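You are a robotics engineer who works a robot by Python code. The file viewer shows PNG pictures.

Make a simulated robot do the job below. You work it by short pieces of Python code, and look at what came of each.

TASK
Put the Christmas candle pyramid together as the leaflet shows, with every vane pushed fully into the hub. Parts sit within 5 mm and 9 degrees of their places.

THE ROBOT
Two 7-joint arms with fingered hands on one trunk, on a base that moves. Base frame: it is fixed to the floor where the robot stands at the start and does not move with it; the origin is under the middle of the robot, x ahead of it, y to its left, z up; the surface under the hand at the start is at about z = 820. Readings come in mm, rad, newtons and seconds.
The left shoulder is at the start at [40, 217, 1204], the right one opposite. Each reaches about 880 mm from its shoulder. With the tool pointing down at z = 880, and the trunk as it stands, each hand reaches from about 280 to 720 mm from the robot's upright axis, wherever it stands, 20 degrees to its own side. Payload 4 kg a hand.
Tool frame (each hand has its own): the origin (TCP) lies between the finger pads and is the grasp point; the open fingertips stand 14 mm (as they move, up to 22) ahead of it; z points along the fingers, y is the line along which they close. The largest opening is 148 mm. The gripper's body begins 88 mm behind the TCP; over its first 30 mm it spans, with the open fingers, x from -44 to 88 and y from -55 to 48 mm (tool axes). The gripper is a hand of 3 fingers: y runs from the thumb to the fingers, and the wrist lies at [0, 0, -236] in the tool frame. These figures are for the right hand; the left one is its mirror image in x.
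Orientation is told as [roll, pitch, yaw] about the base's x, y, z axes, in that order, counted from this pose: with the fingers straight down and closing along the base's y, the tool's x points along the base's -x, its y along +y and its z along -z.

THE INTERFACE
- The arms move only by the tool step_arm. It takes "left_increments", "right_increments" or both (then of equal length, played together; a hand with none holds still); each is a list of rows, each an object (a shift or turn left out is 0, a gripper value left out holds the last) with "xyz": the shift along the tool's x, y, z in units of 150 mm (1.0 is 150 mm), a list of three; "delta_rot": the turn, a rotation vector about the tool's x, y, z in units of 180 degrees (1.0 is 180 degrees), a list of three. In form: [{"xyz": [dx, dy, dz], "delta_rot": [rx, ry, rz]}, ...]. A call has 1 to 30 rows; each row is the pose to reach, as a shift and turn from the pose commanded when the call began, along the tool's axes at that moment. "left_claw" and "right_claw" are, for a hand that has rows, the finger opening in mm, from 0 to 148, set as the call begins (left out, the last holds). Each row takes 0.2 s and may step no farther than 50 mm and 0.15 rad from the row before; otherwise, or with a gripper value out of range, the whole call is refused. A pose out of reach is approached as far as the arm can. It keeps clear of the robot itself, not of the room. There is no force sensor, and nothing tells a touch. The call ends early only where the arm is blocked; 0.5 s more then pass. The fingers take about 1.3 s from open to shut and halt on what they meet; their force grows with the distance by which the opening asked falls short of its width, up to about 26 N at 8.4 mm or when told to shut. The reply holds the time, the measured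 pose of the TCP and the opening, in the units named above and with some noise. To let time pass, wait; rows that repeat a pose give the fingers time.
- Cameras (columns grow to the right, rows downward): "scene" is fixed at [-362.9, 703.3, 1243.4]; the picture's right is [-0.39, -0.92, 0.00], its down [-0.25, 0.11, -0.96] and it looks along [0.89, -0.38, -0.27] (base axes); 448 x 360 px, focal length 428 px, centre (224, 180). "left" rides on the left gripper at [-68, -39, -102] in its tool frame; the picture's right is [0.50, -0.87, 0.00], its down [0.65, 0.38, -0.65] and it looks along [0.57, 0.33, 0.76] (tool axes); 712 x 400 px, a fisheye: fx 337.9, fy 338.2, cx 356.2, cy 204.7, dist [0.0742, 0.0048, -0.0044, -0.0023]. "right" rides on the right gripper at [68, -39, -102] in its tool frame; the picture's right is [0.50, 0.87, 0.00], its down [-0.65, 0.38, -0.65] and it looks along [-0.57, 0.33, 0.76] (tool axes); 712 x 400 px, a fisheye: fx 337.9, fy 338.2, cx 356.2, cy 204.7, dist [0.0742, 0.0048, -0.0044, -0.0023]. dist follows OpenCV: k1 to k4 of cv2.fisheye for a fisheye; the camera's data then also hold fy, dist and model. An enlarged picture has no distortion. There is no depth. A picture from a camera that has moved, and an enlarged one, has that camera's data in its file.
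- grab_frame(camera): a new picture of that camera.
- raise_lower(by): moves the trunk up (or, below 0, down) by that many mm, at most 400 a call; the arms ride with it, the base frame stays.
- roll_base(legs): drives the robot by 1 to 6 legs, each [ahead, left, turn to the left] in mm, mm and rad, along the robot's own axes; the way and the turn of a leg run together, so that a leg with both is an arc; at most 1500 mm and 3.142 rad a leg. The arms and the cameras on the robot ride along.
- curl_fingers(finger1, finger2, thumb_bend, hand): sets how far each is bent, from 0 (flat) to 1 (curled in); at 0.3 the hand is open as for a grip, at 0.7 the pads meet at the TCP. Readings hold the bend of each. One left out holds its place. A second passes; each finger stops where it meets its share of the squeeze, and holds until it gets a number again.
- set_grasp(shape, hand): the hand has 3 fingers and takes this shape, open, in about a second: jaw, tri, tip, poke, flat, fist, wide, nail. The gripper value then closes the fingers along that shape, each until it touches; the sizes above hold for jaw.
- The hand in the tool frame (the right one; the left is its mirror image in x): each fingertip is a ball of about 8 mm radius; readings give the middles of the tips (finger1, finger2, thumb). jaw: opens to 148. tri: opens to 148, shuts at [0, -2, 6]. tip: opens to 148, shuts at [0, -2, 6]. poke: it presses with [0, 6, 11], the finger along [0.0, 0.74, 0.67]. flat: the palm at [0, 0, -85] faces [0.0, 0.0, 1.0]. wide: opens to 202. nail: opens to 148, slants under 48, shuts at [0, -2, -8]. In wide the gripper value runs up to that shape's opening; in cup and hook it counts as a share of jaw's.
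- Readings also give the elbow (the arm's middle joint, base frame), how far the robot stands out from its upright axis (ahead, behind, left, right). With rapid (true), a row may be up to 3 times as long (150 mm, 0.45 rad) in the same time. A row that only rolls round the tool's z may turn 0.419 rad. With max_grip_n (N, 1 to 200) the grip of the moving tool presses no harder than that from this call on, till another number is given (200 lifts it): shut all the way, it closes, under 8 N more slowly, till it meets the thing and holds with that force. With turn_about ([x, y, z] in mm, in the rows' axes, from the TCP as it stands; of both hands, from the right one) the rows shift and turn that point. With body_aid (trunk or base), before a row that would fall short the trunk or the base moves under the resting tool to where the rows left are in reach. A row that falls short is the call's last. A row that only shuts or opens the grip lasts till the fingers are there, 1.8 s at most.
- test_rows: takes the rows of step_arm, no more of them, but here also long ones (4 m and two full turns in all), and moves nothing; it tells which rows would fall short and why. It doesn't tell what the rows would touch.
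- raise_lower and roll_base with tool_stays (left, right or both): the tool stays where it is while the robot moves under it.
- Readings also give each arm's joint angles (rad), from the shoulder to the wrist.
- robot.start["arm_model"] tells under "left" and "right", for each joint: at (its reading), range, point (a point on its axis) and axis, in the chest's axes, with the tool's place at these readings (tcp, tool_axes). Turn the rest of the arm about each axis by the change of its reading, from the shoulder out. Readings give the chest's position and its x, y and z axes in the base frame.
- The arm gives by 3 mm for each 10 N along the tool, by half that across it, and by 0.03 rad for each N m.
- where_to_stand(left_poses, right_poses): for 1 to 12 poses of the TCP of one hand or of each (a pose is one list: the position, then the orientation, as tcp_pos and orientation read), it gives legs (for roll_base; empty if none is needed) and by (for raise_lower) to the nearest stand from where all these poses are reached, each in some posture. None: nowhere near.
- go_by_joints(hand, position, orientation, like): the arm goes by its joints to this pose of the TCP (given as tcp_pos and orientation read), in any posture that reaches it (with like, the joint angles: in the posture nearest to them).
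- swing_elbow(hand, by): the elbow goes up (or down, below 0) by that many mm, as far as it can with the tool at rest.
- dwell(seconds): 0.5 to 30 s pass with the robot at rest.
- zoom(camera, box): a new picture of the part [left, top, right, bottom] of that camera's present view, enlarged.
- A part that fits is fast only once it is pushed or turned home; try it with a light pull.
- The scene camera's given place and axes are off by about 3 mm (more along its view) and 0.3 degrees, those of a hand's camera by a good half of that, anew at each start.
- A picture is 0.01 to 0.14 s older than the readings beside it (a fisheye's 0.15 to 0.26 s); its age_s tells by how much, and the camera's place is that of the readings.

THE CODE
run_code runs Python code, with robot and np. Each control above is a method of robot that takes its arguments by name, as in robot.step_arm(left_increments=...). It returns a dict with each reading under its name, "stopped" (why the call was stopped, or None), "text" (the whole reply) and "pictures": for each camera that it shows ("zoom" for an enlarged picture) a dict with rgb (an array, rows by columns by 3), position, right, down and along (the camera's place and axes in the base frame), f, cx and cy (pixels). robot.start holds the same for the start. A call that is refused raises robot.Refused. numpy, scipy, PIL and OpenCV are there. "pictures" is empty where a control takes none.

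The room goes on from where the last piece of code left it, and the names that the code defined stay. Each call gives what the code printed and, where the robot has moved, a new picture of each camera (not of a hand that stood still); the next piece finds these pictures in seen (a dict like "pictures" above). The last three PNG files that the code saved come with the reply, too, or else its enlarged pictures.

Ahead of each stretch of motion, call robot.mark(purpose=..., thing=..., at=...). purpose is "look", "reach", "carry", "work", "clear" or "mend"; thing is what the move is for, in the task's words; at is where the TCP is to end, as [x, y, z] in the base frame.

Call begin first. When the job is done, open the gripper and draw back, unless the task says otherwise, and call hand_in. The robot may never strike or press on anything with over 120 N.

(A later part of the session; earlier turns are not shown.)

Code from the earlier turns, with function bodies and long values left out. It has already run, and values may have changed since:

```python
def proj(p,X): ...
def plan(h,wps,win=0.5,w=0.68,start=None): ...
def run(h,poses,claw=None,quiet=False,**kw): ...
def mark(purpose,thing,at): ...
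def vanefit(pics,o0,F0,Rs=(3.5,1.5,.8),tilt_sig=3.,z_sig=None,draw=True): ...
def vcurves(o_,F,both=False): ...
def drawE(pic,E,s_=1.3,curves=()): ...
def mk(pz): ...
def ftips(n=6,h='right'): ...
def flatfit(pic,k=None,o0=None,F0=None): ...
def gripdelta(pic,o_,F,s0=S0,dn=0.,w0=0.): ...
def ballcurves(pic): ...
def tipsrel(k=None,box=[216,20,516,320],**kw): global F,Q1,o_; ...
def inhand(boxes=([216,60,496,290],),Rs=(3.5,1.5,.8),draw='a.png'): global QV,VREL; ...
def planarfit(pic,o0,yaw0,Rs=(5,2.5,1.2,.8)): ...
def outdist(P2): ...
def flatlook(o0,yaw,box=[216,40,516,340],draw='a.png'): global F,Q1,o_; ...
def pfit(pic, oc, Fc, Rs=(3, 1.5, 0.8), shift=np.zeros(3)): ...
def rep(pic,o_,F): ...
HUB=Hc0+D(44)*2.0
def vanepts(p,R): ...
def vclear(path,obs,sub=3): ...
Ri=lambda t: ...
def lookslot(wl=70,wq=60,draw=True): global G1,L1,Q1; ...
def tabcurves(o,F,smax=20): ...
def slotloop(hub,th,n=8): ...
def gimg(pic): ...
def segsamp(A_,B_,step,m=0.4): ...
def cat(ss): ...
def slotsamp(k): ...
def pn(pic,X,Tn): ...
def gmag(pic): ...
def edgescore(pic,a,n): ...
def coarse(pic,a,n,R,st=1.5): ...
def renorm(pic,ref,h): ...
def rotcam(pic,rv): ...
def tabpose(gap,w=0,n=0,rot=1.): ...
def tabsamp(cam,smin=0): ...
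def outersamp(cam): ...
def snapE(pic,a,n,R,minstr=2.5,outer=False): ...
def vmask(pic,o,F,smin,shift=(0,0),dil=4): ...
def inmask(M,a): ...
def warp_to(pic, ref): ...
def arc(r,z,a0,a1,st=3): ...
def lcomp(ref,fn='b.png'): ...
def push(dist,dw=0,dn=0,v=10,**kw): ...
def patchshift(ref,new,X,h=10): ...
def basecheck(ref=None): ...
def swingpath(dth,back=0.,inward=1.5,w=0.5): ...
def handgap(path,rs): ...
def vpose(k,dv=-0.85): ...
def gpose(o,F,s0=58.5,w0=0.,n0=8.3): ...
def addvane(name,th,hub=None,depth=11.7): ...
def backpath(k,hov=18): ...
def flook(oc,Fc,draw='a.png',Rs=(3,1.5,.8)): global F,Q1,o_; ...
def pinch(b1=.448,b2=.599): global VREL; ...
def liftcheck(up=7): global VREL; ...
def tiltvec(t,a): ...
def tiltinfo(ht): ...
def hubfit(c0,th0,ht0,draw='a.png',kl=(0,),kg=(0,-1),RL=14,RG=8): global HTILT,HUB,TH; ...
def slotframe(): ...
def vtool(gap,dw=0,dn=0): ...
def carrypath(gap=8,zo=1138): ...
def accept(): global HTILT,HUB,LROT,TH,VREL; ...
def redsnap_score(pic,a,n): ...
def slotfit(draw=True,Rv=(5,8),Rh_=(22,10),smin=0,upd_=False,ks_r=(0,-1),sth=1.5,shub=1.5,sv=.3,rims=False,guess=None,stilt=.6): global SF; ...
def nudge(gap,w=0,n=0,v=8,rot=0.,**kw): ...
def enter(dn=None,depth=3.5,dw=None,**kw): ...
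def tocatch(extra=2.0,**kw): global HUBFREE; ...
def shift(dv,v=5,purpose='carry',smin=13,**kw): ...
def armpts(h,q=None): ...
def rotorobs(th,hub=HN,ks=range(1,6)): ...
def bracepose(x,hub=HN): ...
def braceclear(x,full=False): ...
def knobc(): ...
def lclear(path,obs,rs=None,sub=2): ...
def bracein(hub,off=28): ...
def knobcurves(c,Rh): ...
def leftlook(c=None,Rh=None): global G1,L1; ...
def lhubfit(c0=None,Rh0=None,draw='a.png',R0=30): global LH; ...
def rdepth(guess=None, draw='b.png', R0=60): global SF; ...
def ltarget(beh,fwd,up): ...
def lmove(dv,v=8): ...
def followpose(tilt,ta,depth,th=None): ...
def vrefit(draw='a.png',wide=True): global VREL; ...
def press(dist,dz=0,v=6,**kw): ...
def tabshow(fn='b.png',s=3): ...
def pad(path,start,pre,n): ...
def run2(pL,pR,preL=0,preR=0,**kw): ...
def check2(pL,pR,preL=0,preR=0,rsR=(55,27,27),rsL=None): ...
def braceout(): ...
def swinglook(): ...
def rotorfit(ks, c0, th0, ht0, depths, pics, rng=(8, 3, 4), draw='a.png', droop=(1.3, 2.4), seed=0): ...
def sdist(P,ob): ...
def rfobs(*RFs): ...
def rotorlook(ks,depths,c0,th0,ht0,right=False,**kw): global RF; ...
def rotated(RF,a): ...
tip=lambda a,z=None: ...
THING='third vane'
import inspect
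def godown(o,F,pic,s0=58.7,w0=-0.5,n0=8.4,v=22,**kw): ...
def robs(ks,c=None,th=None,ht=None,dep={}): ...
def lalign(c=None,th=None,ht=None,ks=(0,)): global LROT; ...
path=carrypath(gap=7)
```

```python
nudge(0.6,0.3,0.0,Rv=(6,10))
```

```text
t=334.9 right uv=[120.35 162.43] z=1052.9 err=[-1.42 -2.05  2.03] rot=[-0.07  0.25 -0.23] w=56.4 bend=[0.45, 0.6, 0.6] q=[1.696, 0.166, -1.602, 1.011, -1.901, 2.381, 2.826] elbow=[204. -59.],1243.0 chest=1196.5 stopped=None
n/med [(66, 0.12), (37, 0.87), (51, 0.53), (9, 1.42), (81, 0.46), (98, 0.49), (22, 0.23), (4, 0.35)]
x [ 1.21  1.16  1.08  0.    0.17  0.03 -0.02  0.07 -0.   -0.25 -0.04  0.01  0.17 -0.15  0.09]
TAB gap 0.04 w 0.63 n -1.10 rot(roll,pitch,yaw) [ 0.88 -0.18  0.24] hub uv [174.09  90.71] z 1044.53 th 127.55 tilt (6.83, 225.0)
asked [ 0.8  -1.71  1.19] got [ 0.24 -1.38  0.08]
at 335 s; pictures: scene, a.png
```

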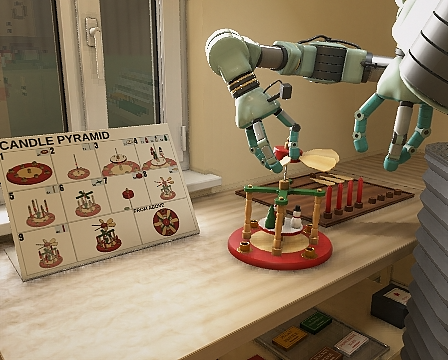

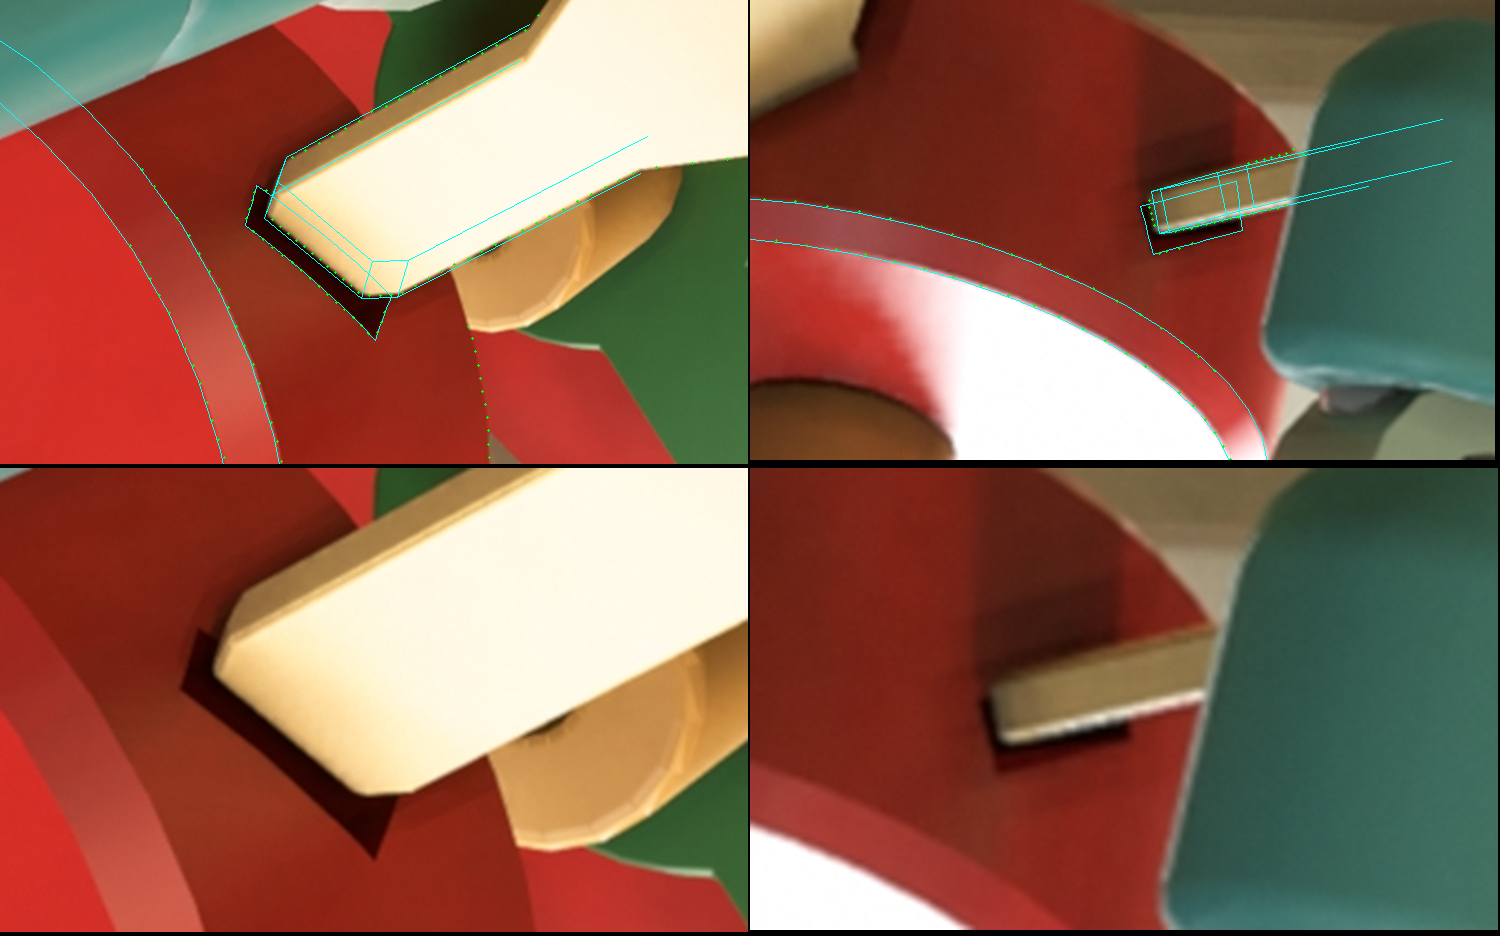

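```python
nudge(0.5,0.3,0.0,Rv=(6,10))
```

```text
t=335.5 right uv=[121.32 163.39] z=1053.9 err=[-0.86 -1.8   2.21] rot=[-0.06  0.23 -0.14] w=56.4 bend=[0.45, 0.6, 0.6] q=[1.7, 0.162, -1.607, 1.002, -1.901, 2.384, 2.817] elbow=[200. -53.],1245.5 chest=1196.5 stopped=None
n/med [(66, 0.14), (40, 0.34), (51, 0.43), (9, 2.88), (88, 0.42), (88, 0.44), (22, 0.2), (6, 0.26)]
x [ 0.75 -0.54  0.79  0.05 -0.02  0.02 -0.    0.01  0.01 -0.03 -0.02  0.02  0.02 -0.17 -0.06]
TAB gap 0.51 w -0.26 n -0.53 rot(roll,pitch,yaw) [ 0.73 -0.25  0.21] hub uv [174.68  89.99] z 1045.32 th 127.60 tilt (6.8, 225.0)
asked [ 0.46 -0.33  1.1 ] got [ 0.48 -0.89  0.57]
at 335 s; pictures: scene, a.png
```

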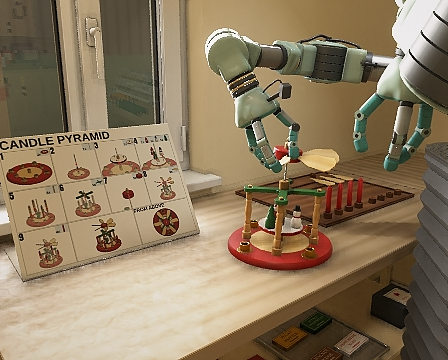

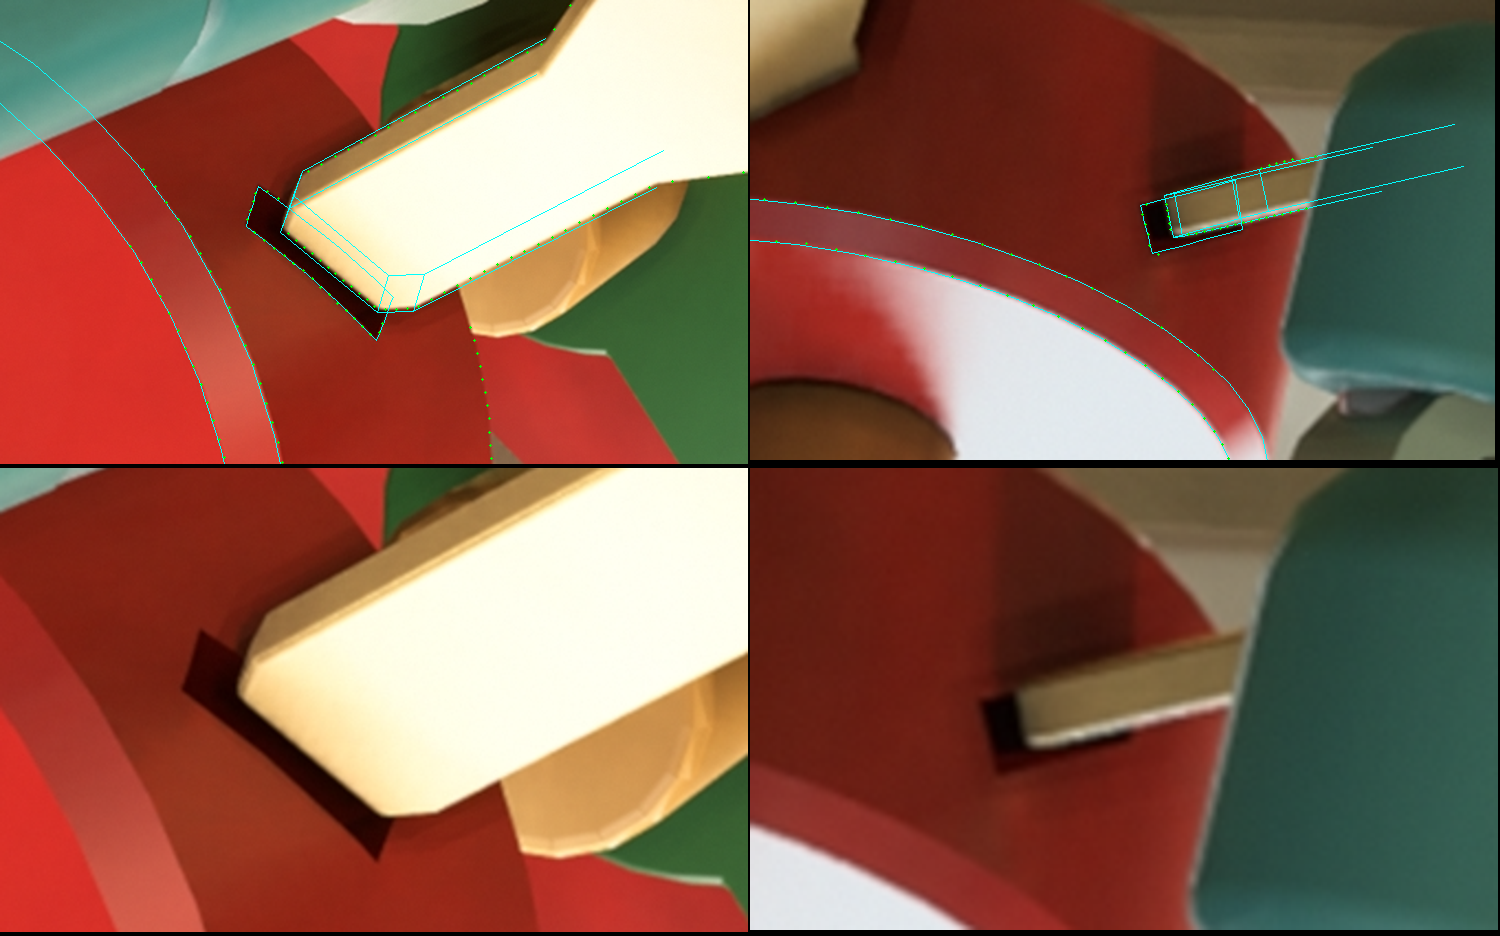

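```python
def enter2(n1,n2,w_=0.,depth=3.5,**kw):
    accept(); d0=SF['d'].copy(); p1,R1=tabpose(d0[0],w_,n1,0); p2,_=tabpose(-depth,w_,n2,0); mark('carry',THING,p2)
    run('right',plan('right',[(p1,R1,3),(p2,R1,7)],win=0.2))
    d,rv=slotfit(smin=depth+1.5,shub=2.5,**kw); print('got',(d-d0).round(2))
enter2(0.2,0.6,w_=0.,Rv=(6,10))
```

```text
t=336.9 right uv=[123.9  161.31] z=1056.1 err=[-1.22 -0.94  3.42] rot=[-0.06  0.21 -0.09] w=56.4 bend=[0.45, 0.6, 0.6] q=[1.703, 0.171, -1.609, 1.009, -1.901, 2.386, 2.813] elbow=[201. -58.],1246.6 chest=1196.5 stopped=None
n/med [(47, 0.09), (24, 0.69), (51, 0.5), (7, 1.51), (22, 1.25), (34, 3.6), (20, 0.38), (18, 0.57)]
x [-0.77  0.25  4.87 -0.51  0.6   0.02  0.02 -0.05 -0.04 -0.02  0.05  0.05  0.19 -0.38 -0.07]
TAB gap -3.20 w -2.14 n -2.71 rot(roll,pitch,yaw) [1.16 0.51 0.53] hub uv [173.99  90.42] z 1050.19 th 127.09 tilt (7.31, 228.0)
got [-3.71 -1.88 -2.18]
at 337 s; pictures: scene, right, a.png
```

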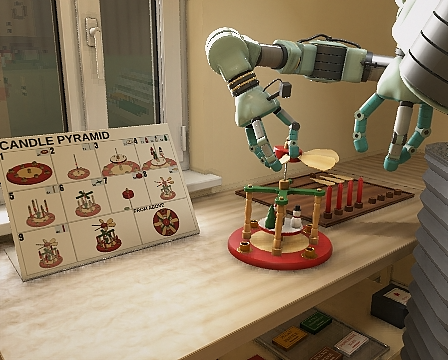

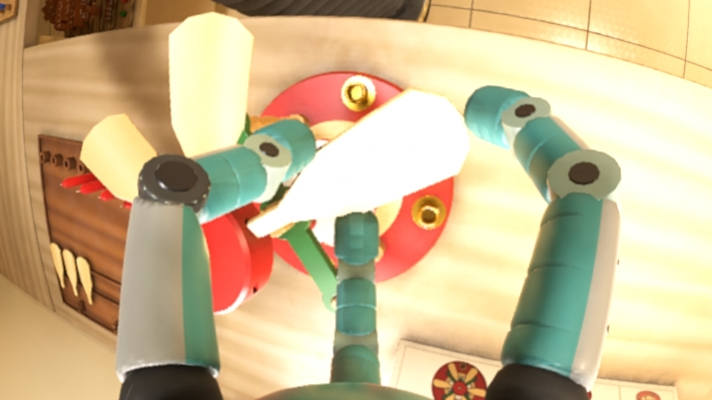

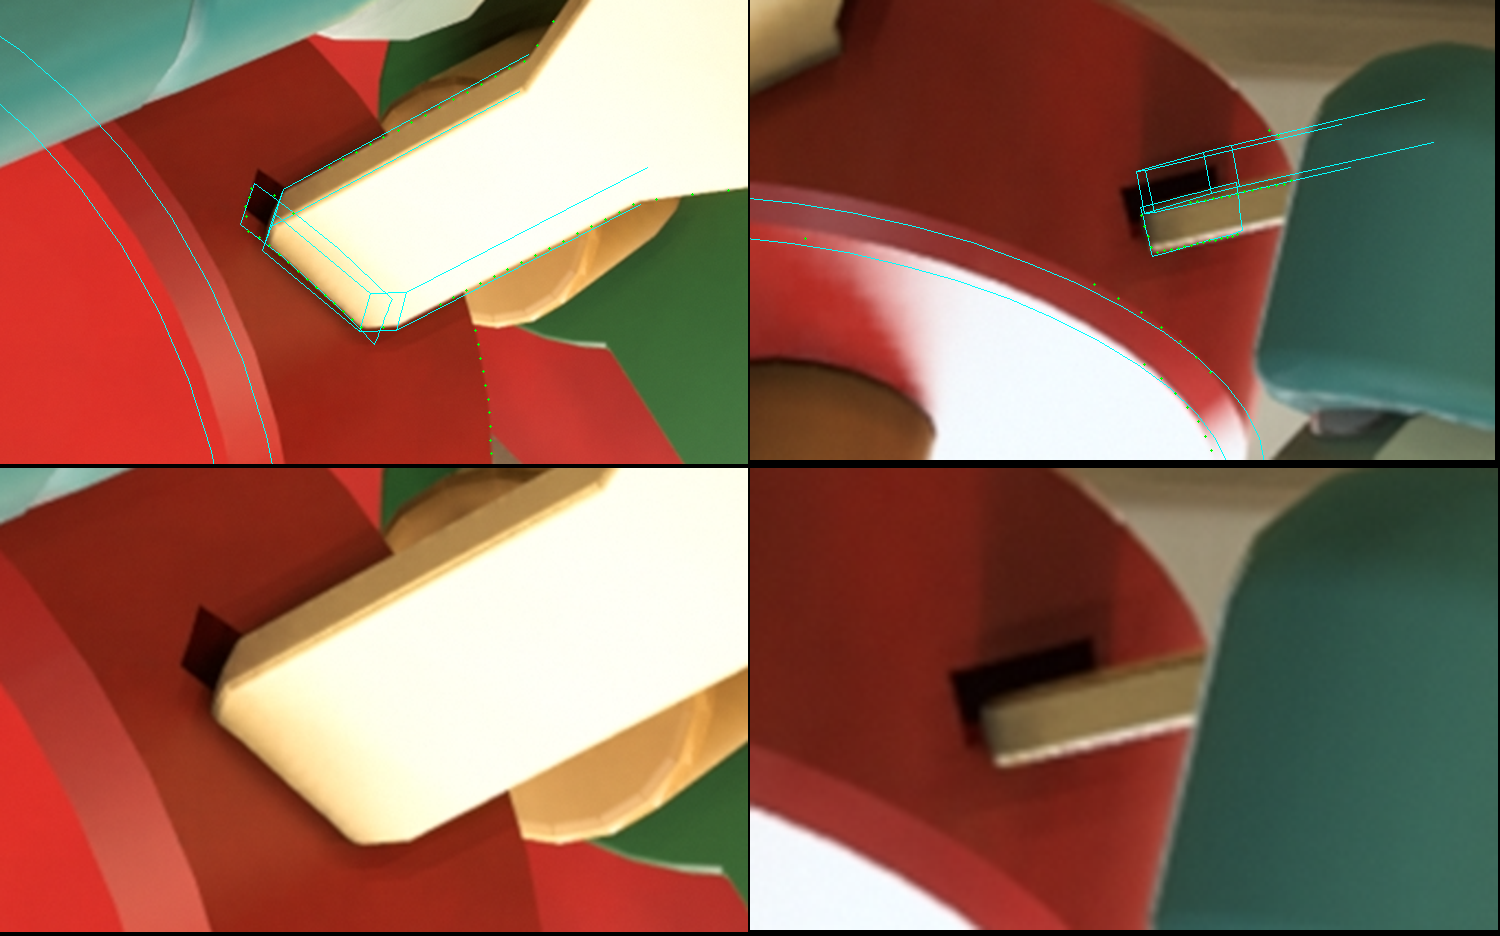

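```python
d,rv=slotfit(Rv=(6,16),shub=3,guess=-slotframe()[:,0]*3.3,Rh_=(30,16),stilt=1.2)
```

```text
n/med [(67, 0.14), (37, 0.79), (51, 0.35), (9, 2.29), (63, 0.62), (95, 0.43), (7, 0.17), (1, 4.03)]
x [-3.31  1.81  3.41  0.03  0.44  0.18 -0.01 -0.05 -0.05 -0.02 -0.12  0.13  0.1  -0.34  0.03]
TAB gap -2.85 w -2.06 n -1.28 rot(roll,pitch,yaw) [0.93 0.04 0.16] hub uv [173.94  89.95] z 1048.68 th 127.63 tilt (7.1, 228.0)
at 337 s; pictures: a.png
```

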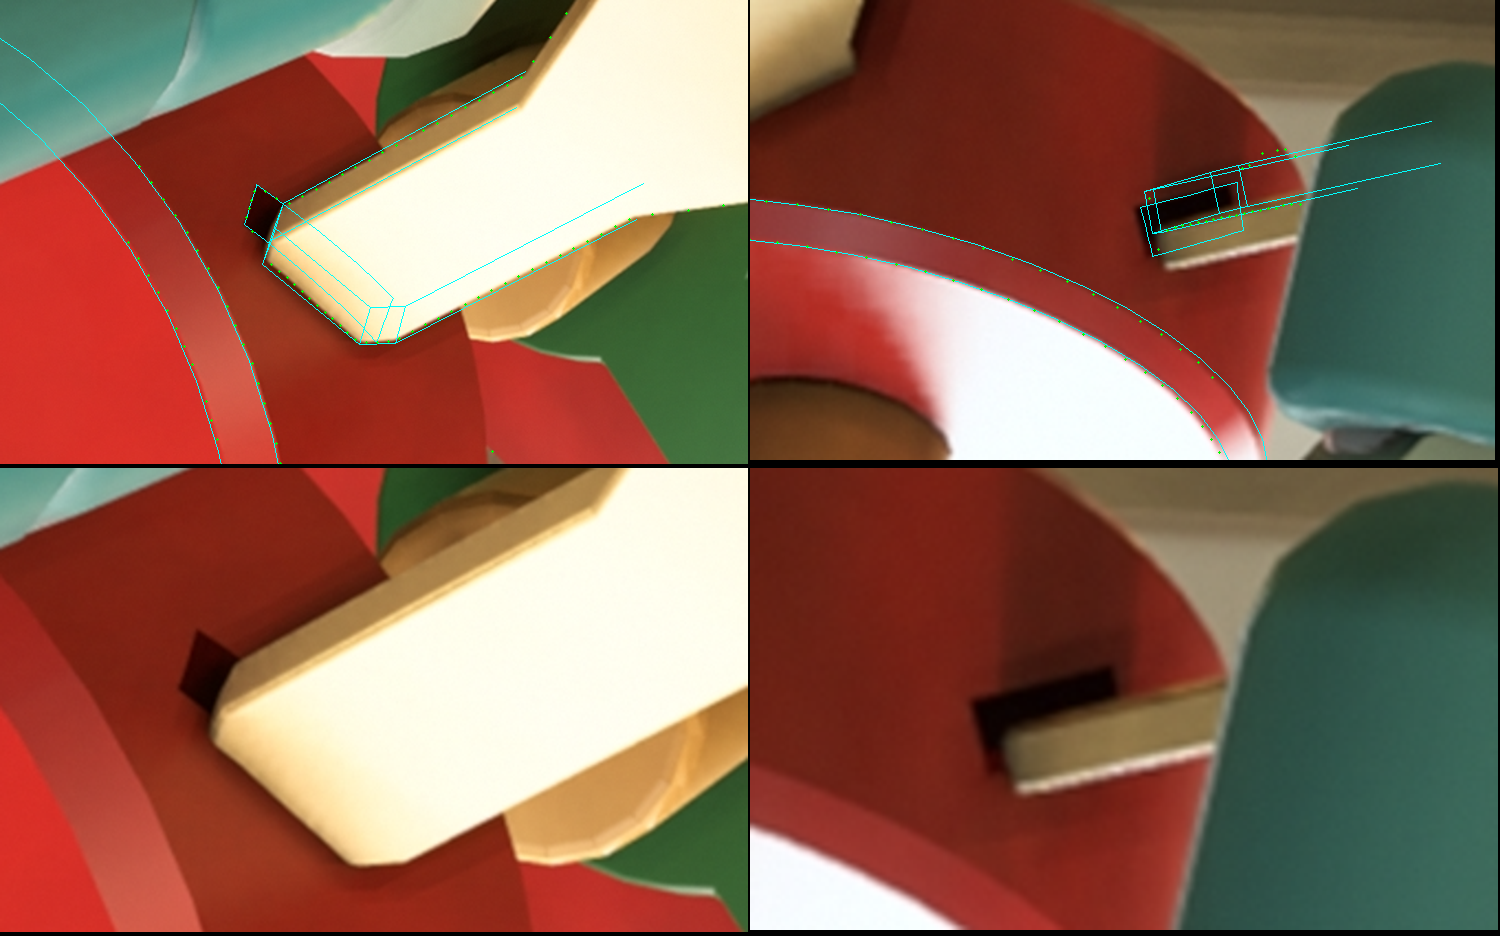

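```python
import cv2
def tabshift(pic,o,F,smin=0,R_=24):
    G=pic['rgb'].astype(float); r,g,b=G[...,0],G[...,1],G[...,2]
    tan=((g>0.62*r)&(r>g-6)&(g>55)&(r>b+8)).astype(np.float32); red=((g<0.5*r)|(G.max(2)<45)).astype(np.float32)
    Pc=np.array([[s,w,n] for s in (max(smin,0.0),16) for w in (-4.5,4.5) for n in (-1.5,1.5)]); a=proj(pic,o+Pc@F.T)
    M=np.zeros(tan.shape,np.uint8); cv2.fillConvexPoly(M,cv2.convexHull((a*16).astype(np.int32)),1,shift=4); ring=cv2.dilate(M,np.ones((9,9),np.uint8))-M
    yy,xx=np.nonzero(M); y2,x2=np.nonzero(ring); best=(-1e9,None)
    for dx in range(-R_,R_+1):
        for dy in range(-R_,R_+1):
            s=(tan-red)[yy+dy,xx+dx].sum()+.6*(red-tan)[y2+dy,x2+dx].sum() if False else tan[yy+dy,xx+dx].sum()-red[yy+dy,xx+dx].sum()+.6*(red[y2+dy,x2+dx].sum()-tan[y2+dy,x2+dx].sum())
            if s>best[0]: best=(s,np.array([dx,dy],float))
    return best[1]
src=inspect.getsource(slotfit)
old="if j<2: sh[it[1]]=coarse(pic,a,n,Rv[j],1); a=a+sh[it[1]]"
new="if j<2: sh[it[1]]=coarse(pic,a,n,Rv[j],1) if j==0 else tabshift(pic,S_[2],S_[3],smin); a=a+sh[it[1]]"
assert old in src; SRC_slotfit=src.replace(old,new); exec(SRC_slotfit,globals())
d,rv=slotfit(Rv=(6,16),shub=3,guess=-slotframe()[:,0]*3.3,Rh_=(30,16),stilt=1.2)
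```

```text
n/med [(64, 0.13), (34, 0.52), (51, 0.48), (22, 2.27), (99, 0.37), (99, 0.38), (8, 0.39), (19, 0.12)]
x [-1.45  0.39  0.28  0.06  0.42  0.29  0.02 -0.01  0.04  0.18 -0.08  0.1  -0.04 -0.01 -0.14]
TAB gap -0.41 w -0.52 n 1.54 rot(roll,pitch,yaw) [1.04 0.14 0.07] hub uv [175.38  88.12] z 1045.54 th 127.66 tilt (7.03, 229.0)
at 337 s; pictures: a.png
```

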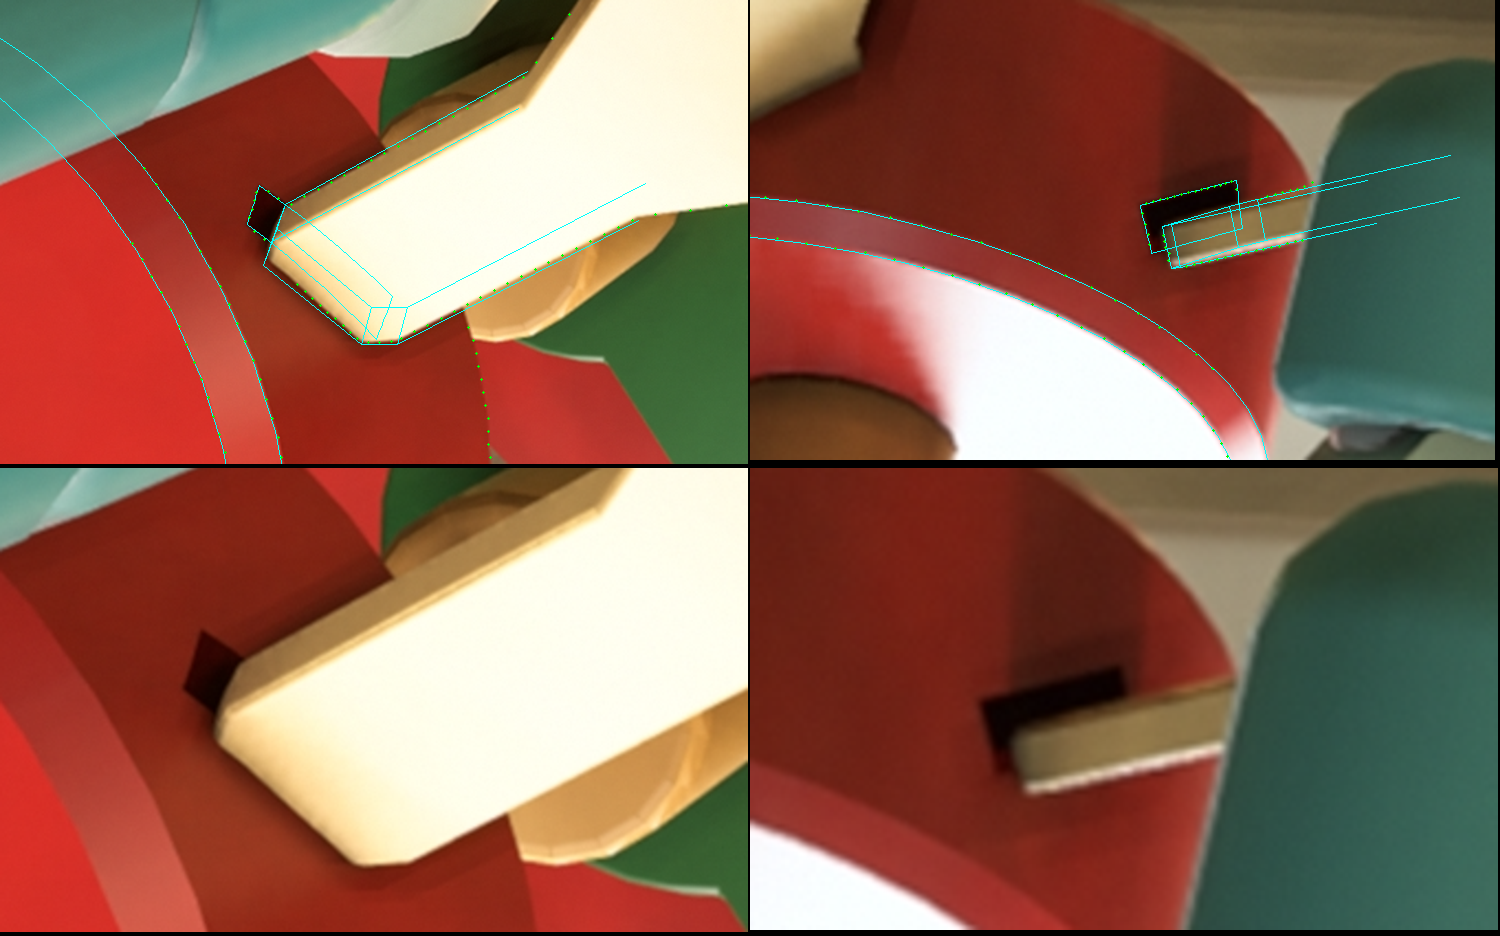

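```python
nudge(-0.6,0.0,0.0,v=2.5,Rv=(6,10),shub=2.5)
```

```text
t=338.0 right uv=[122.48 160.34] z=1053.2 err=[-1.75 -1.19  1.59] rot=[-0.08  0.2  -0.09] w=56.4 bend=[0.45, 0.6, 0.6] q=[1.702, 0.173, -1.606, 1.016, -1.901, 2.382, 2.822] elbow=[204. -58.],1243.8 chest=1196.5 stopped=None
n/med [(67, 0.13), (36, 0.59), (48, 0.51), (18, 1.89), (99, 0.24), (85, 0.35), (8, 0.08), (1, 0.27)]
x [ 0.09 -0.33 -2.29  0.03 -0.12  0.11  0.01  0.06  0.09  0.12 -0.09  0.05  0.03  0.38  0.02]
TAB gap 0.04 w 0.97 n 0.53 rot(roll,pitch,yaw) [1.01 0.07 0.07] hub uv [175.39  87.78] z 1043.26 th 127.69 tilt (6.87, 230.0)
asked [-0.19  0.52 -1.54] got [ 0.45  1.49 -1.01]
at 338 s; pictures: scene, a.png
```

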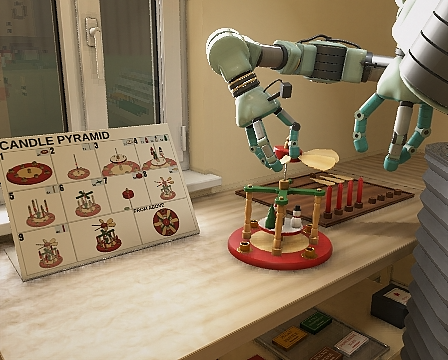

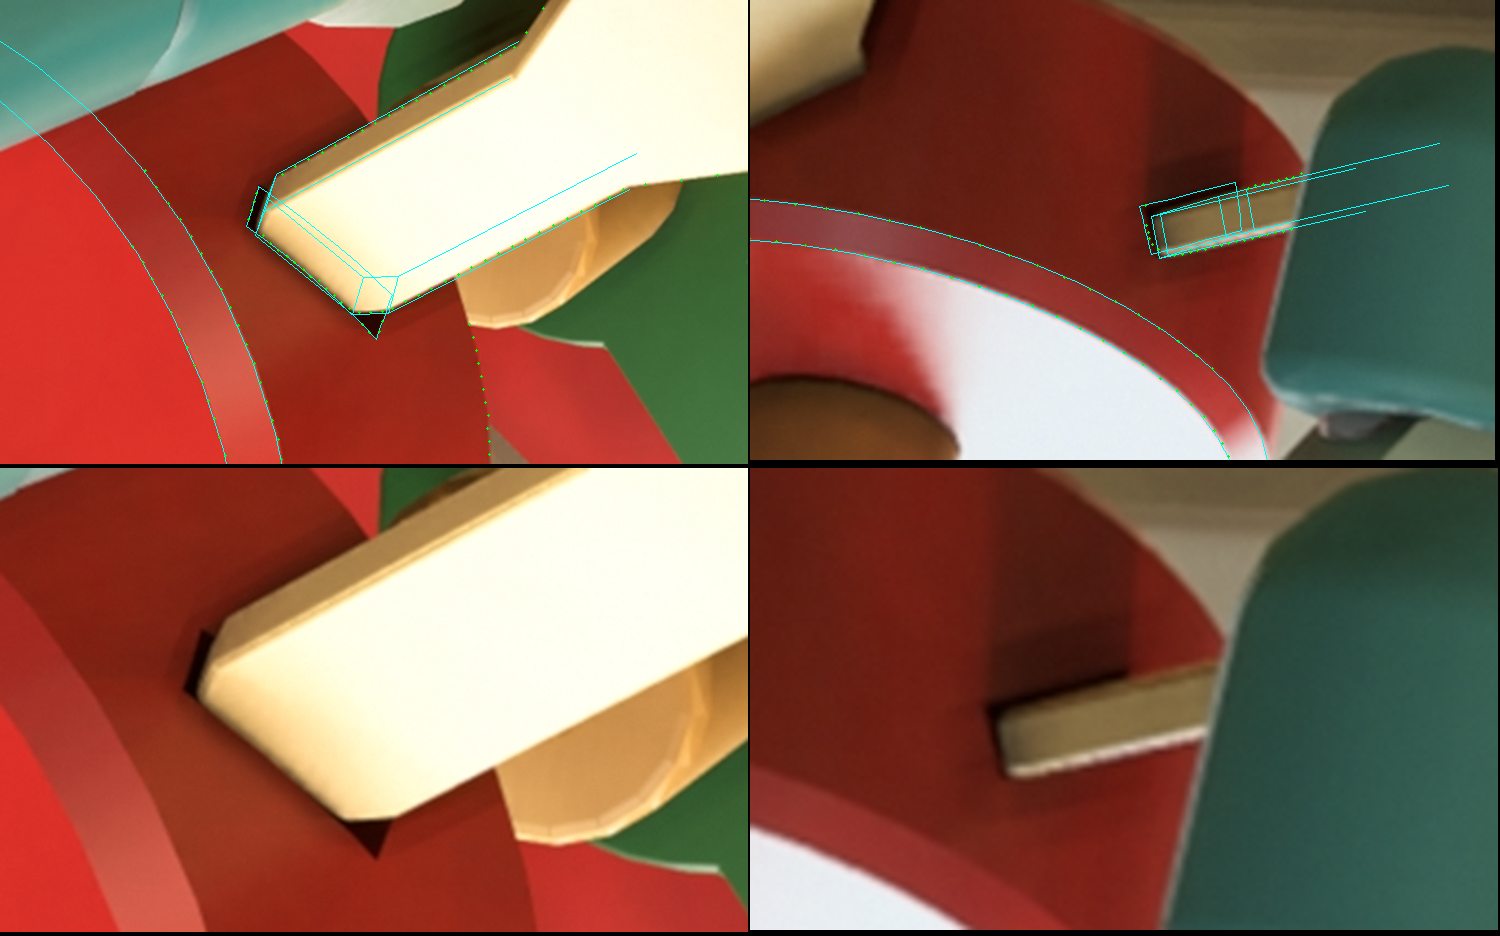

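```python
accept(); d0=SF['d'].copy(); p1,R1=tabpose(-0.2,0.6,-0.05,0); p2,_=tabpose(-2.2,0.5,-0.15,0); mark('carry',THING,p2)
run('right',plan('right',[(p1,R1,2),(p2,R1,4)],win=0.2))
d,rv=slotfit(smin=2,shub=2.5,Rv=(6,10)); print('got',(d-d0).round(2))
```

```text
t=339.4 right uv=[124.52 158.16] z=1052.9 err=[-1.04 -1.51  2.18] rot=[-0.07  0.19 -0.15] w=56.4 bend=[0.45, 0.6, 0.6] q=[1.698, 0.182, -1.604, 1.026, -1.901, 2.379, 2.826] elbow=[206. -60.],1244.7 chest=1196.5 stopped=None
n/med [(54, 0.09), (38, 0.52), (50, 0.5), (8, 1.93), (31, 0.42), (94, 0.45), (2, 0.26), (0, 0)]
x [-0.3   0.6   0.38 -0.89  0.42  0.42  0.02  0.07  0.07 -0.11  0.19 -0.03  0.23  0.01  0.08]
TAB gap -3.98 w 1.15 n -0.58 rot(roll,pitch,yaw) [0.93 1.24 0.35] hub uv [175.25  88.44] z 1043.63 th 126.80 tilt (7.08, 234.0)
got [-4.01  0.18 -1.11]
at 339 s; pictures: scene, a.png
```

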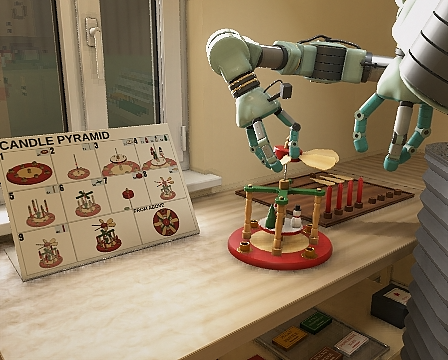

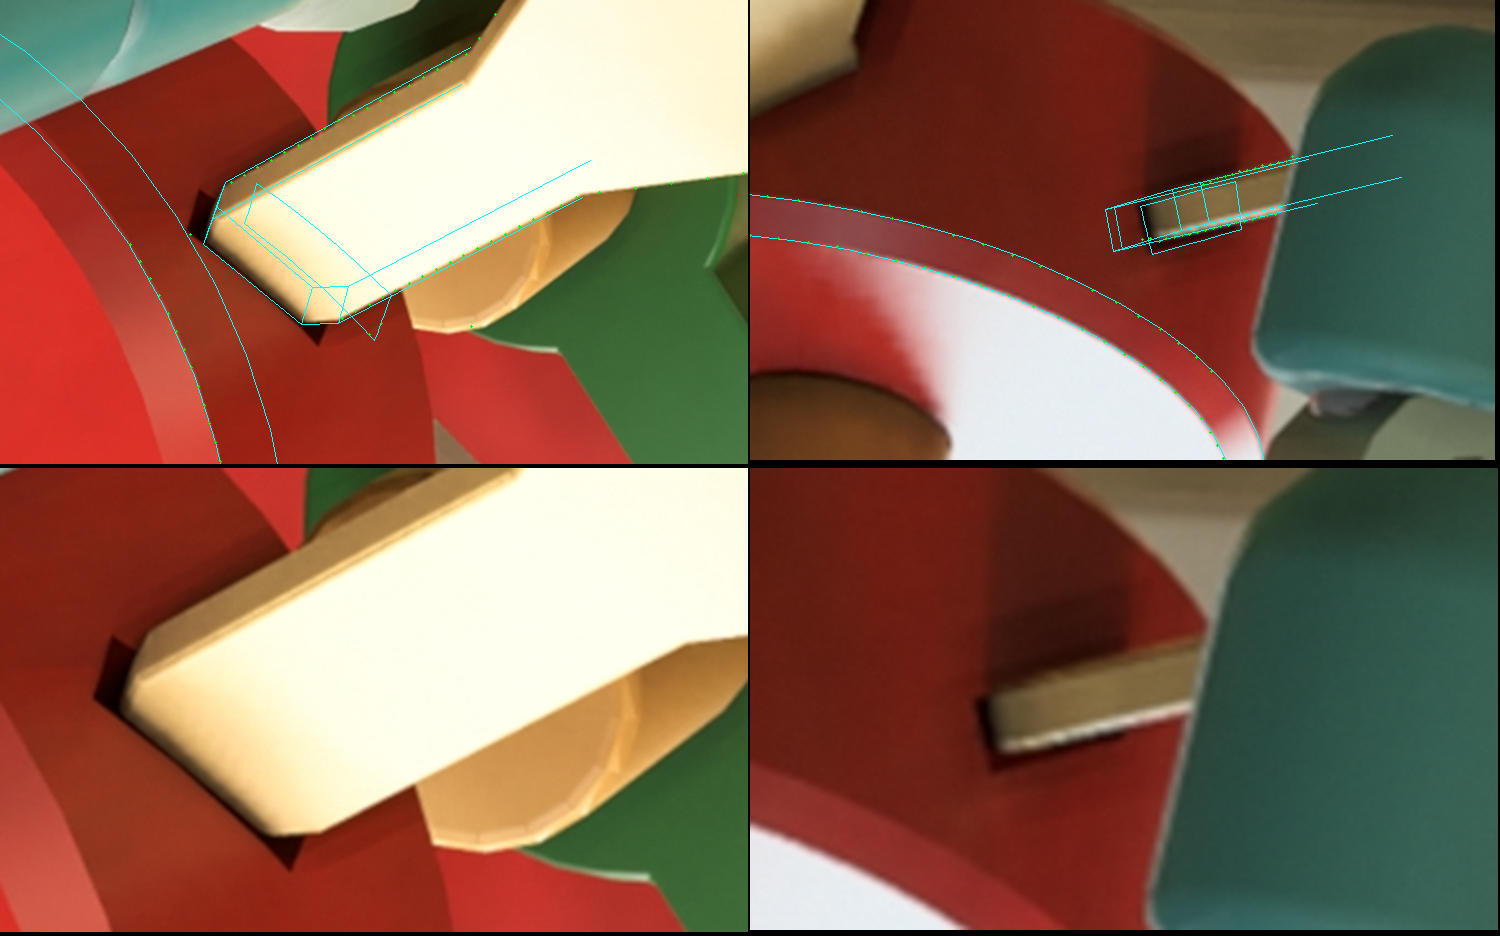

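```python
d,rv=slotfit(Rv=(6,16),shub=3,guess=-slotframe()[:,0]*3.3,Rh_=(30,16),stilt=1.2)
```

```text
n/med [(67, 0.21), (36, 0.35), (50, 0.47), (8, 1.35), (94, 0.28), (88, 0.44), (8, 0.21), (0, 0)]
x [-0.96 -0.04  1.09 -0.4   0.05  0.35  0.01  0.11  0.17  0.    0.27 -0.07 -0.1  -0.21 -0.23]
TAB gap -0.81 w -0.04 n -0.35 rot(roll,pitch,yaw) [0.8  0.79 0.06] hub uv [176.47  85.37] z 1044.27 th 127.30 tilt (6.77, 232.0)
at 339 s; pictures: a.png
```

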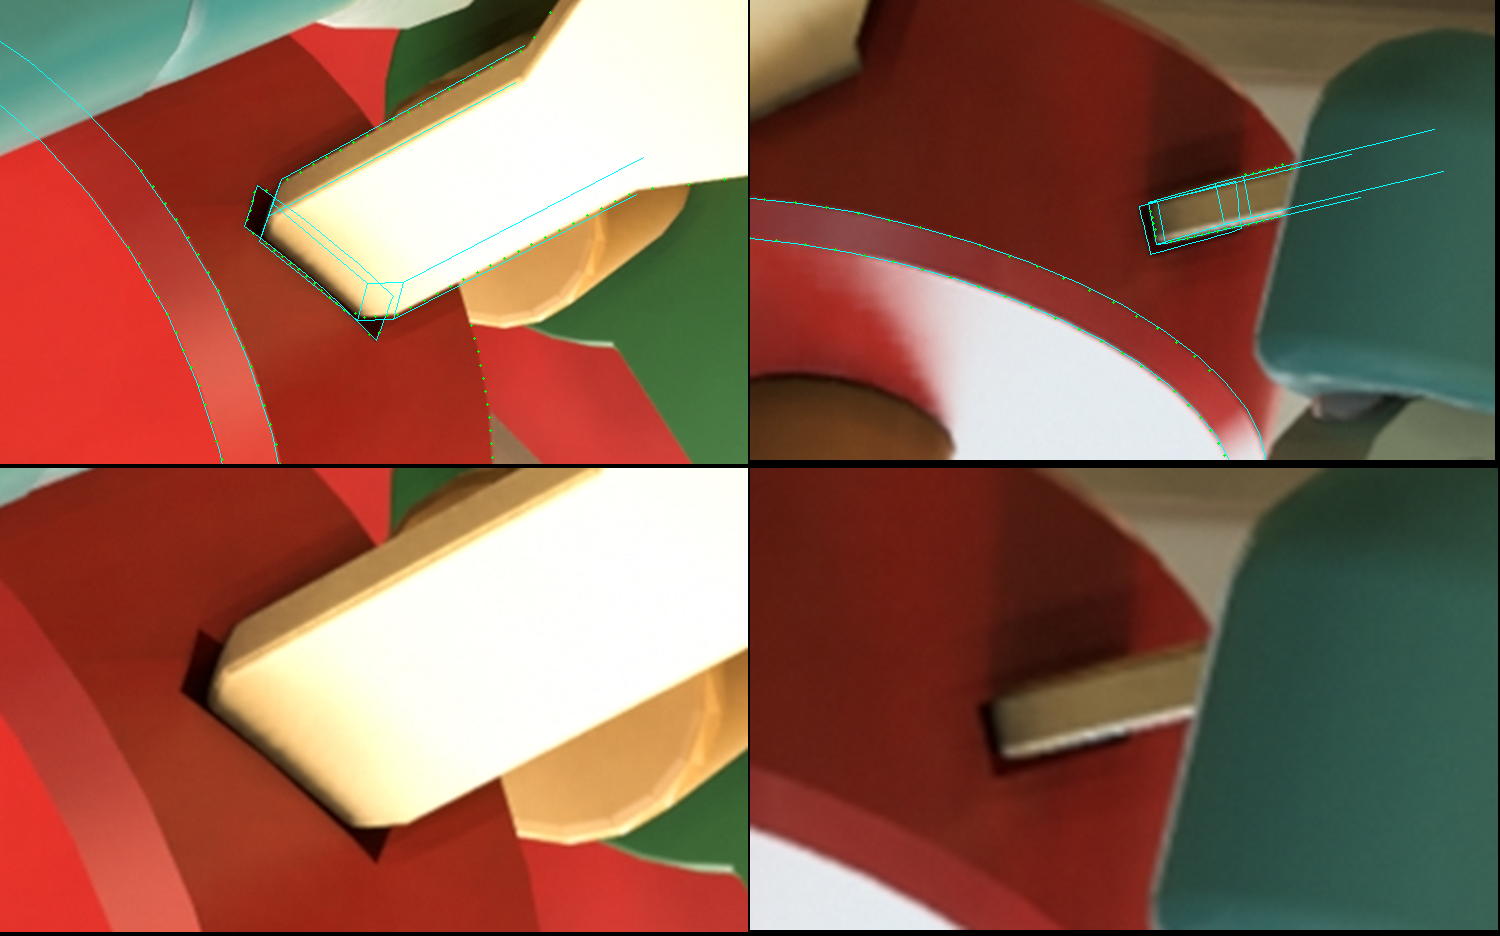

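```python
accept(); d0=SF['d'].copy(); H0_=HUB.copy(); p1,R1=tabpose(-0.9,0.0,0.05,0); p2,_=tabpose(-3.5,0.0,0.15,0); mark('carry',THING,p2)
run('right',plan('right',[(p1,R1,2),(p2,R1,4)],win=0.2))
d,rv=slotfit(smin=3,shub=2.5,Rv=(6,10),guess=-slotframe()[:,0]*1.3,Rh_=(30,14)); print('got',(d-d0).round(2),'hub',(SF['Fs'].T@(SF['c']-H0_)).round(1))
```

```text
t=340.7 right uv=[126.87 157.23] z=1052.1 err=[-0.78 -0.32  1.05] rot=[-0.07  0.2  -0.09] w=56.4 bend=[0.45, 0.6, 0.6] q=[1.698, 0.187, -1.606, 1.028, -1.901, 2.381, 2.822] elbow=[206. -61.],1242.6 chest=1196.5 stopped=None
n/med [(49, 0.09), (28, 0.39), (50, 0.41), (7, 2.41), (83, 0.41), (88, 0.55), (21, 0.24), (6, 0.13)]
x [ 1.62  2.16 -0.88  0.7   0.23  0.36  0.07 -0.03 -0.05 -0.04  0.19  0.01  0.17  0.08  0.33]
TAB gap -0.64 w 0.00 n -0.44 rot(roll,pitch,yaw) [ 0.73  0.99 -0.62] hub uv [179.36  86.03] z 1043.35 th 127.99 tilt (6.85, 236.0)
got [ 0.18  0.04 -0.09] hub [-1.3 -2.8  0.5]
at 341 s; pictures: scene, a.png
```

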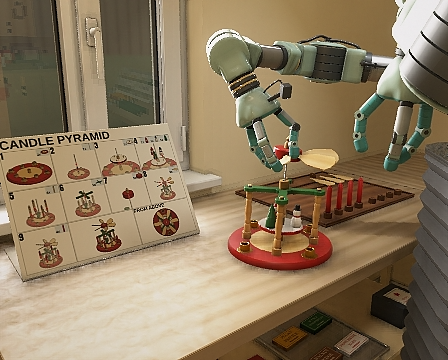

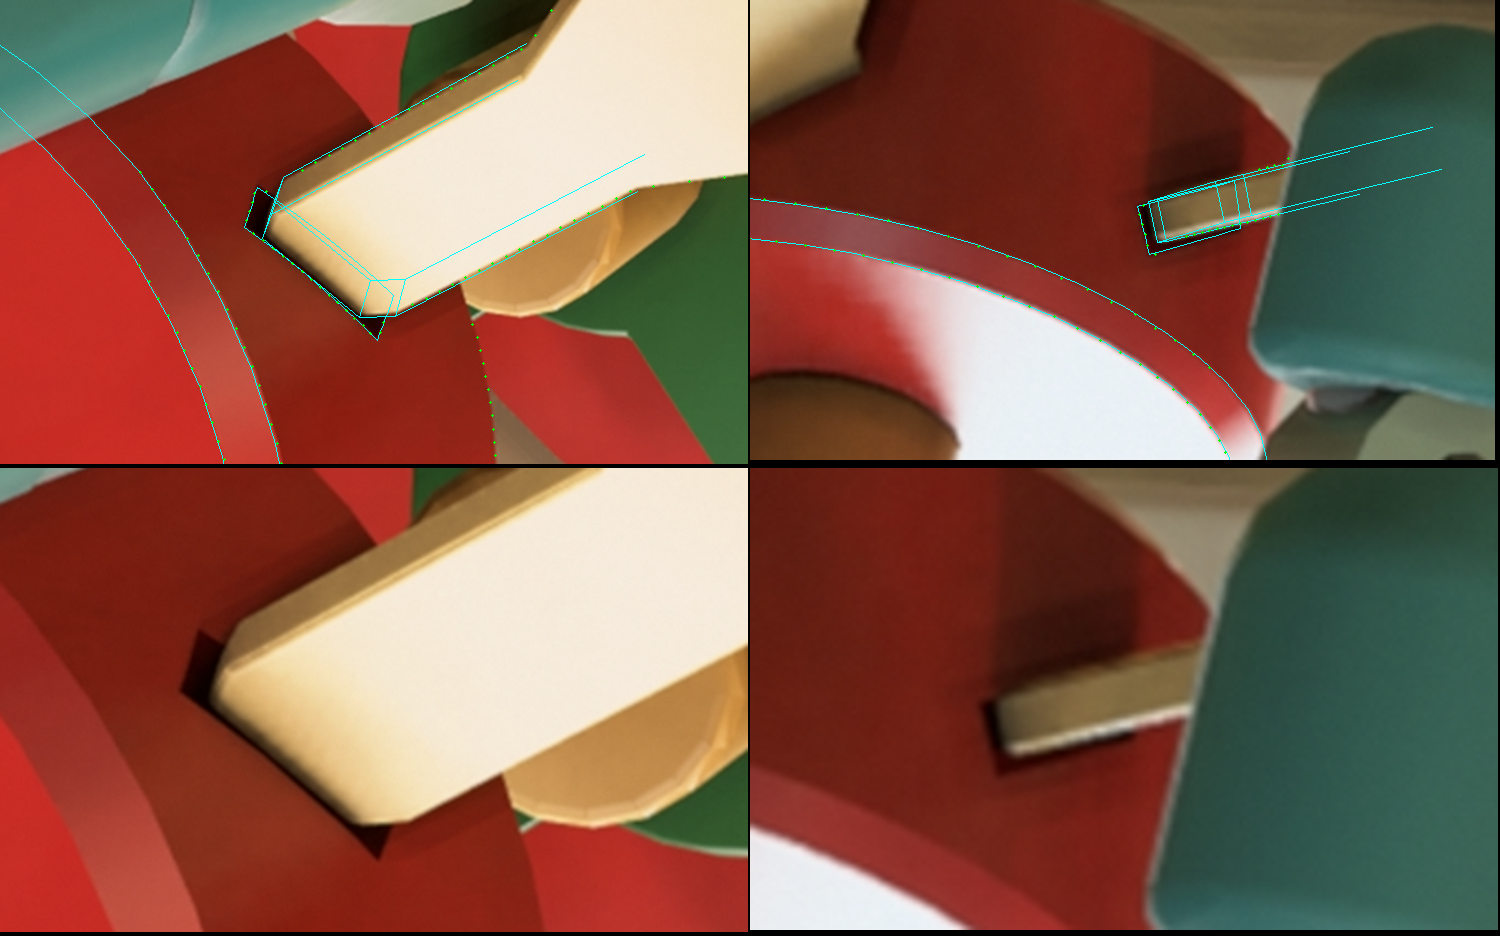

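```python
accept(); d0=SF['d'].copy(); H0_=HUB.copy(); p1,R1=tabpose(d0[0],0.1,0.5,0); mark('carry',THING,p1)
run('right',plan('right',[(p1,R1,1.6)],win=0.2))
d,rv=slotfit(smin=3,shub=2.5,Rv=(6,10),guess=slotframe()[:,0]*1.0,Rh_=(34,16)); print('got',(d-d0).round(2),'hub',(SF['Fs'].T@(SF['c']-H0_)).round(1))
```

```text
t=341.5 right uv=[126.07 156.81] z=1054.3 err=[-1.69 -1.2   2.37] rot=[-0.09  0.22 -0.1 ] w=56.4 bend=[0.45, 0.6, 0.6] q=[1.7, 0.187, -1.607, 1.028, -1.901, 2.382, 2.819] elbow=[204. -64.],1244.4 chest=1196.5 stopped=None
n/med [(51, 0.13), (26, 0.32), (50, 0.5), (15, 2.3), (58, 0.2), (100, 0.69), (1, 0.2), (10, 0.59)]
x [-0.96 -0.04  1.75 -3.78  0.34 -0.11 -0.04 -0.   -0.06 -0.04 -0.31  0.01 -0.05 -0.16 -0.04]
TAB gap -3.55 w 1.63 n -1.50 rot(roll,pitch,yaw) [1.05 2.97 2.36] hub uv [177.8   87.02] z 1045.13 th 124.22 tilt (7.2, 236.0)
got [-2.91  1.62 -1.06] hub [1.8 1.5 1.1]
at 342 s; pictures: scene, a.png
```

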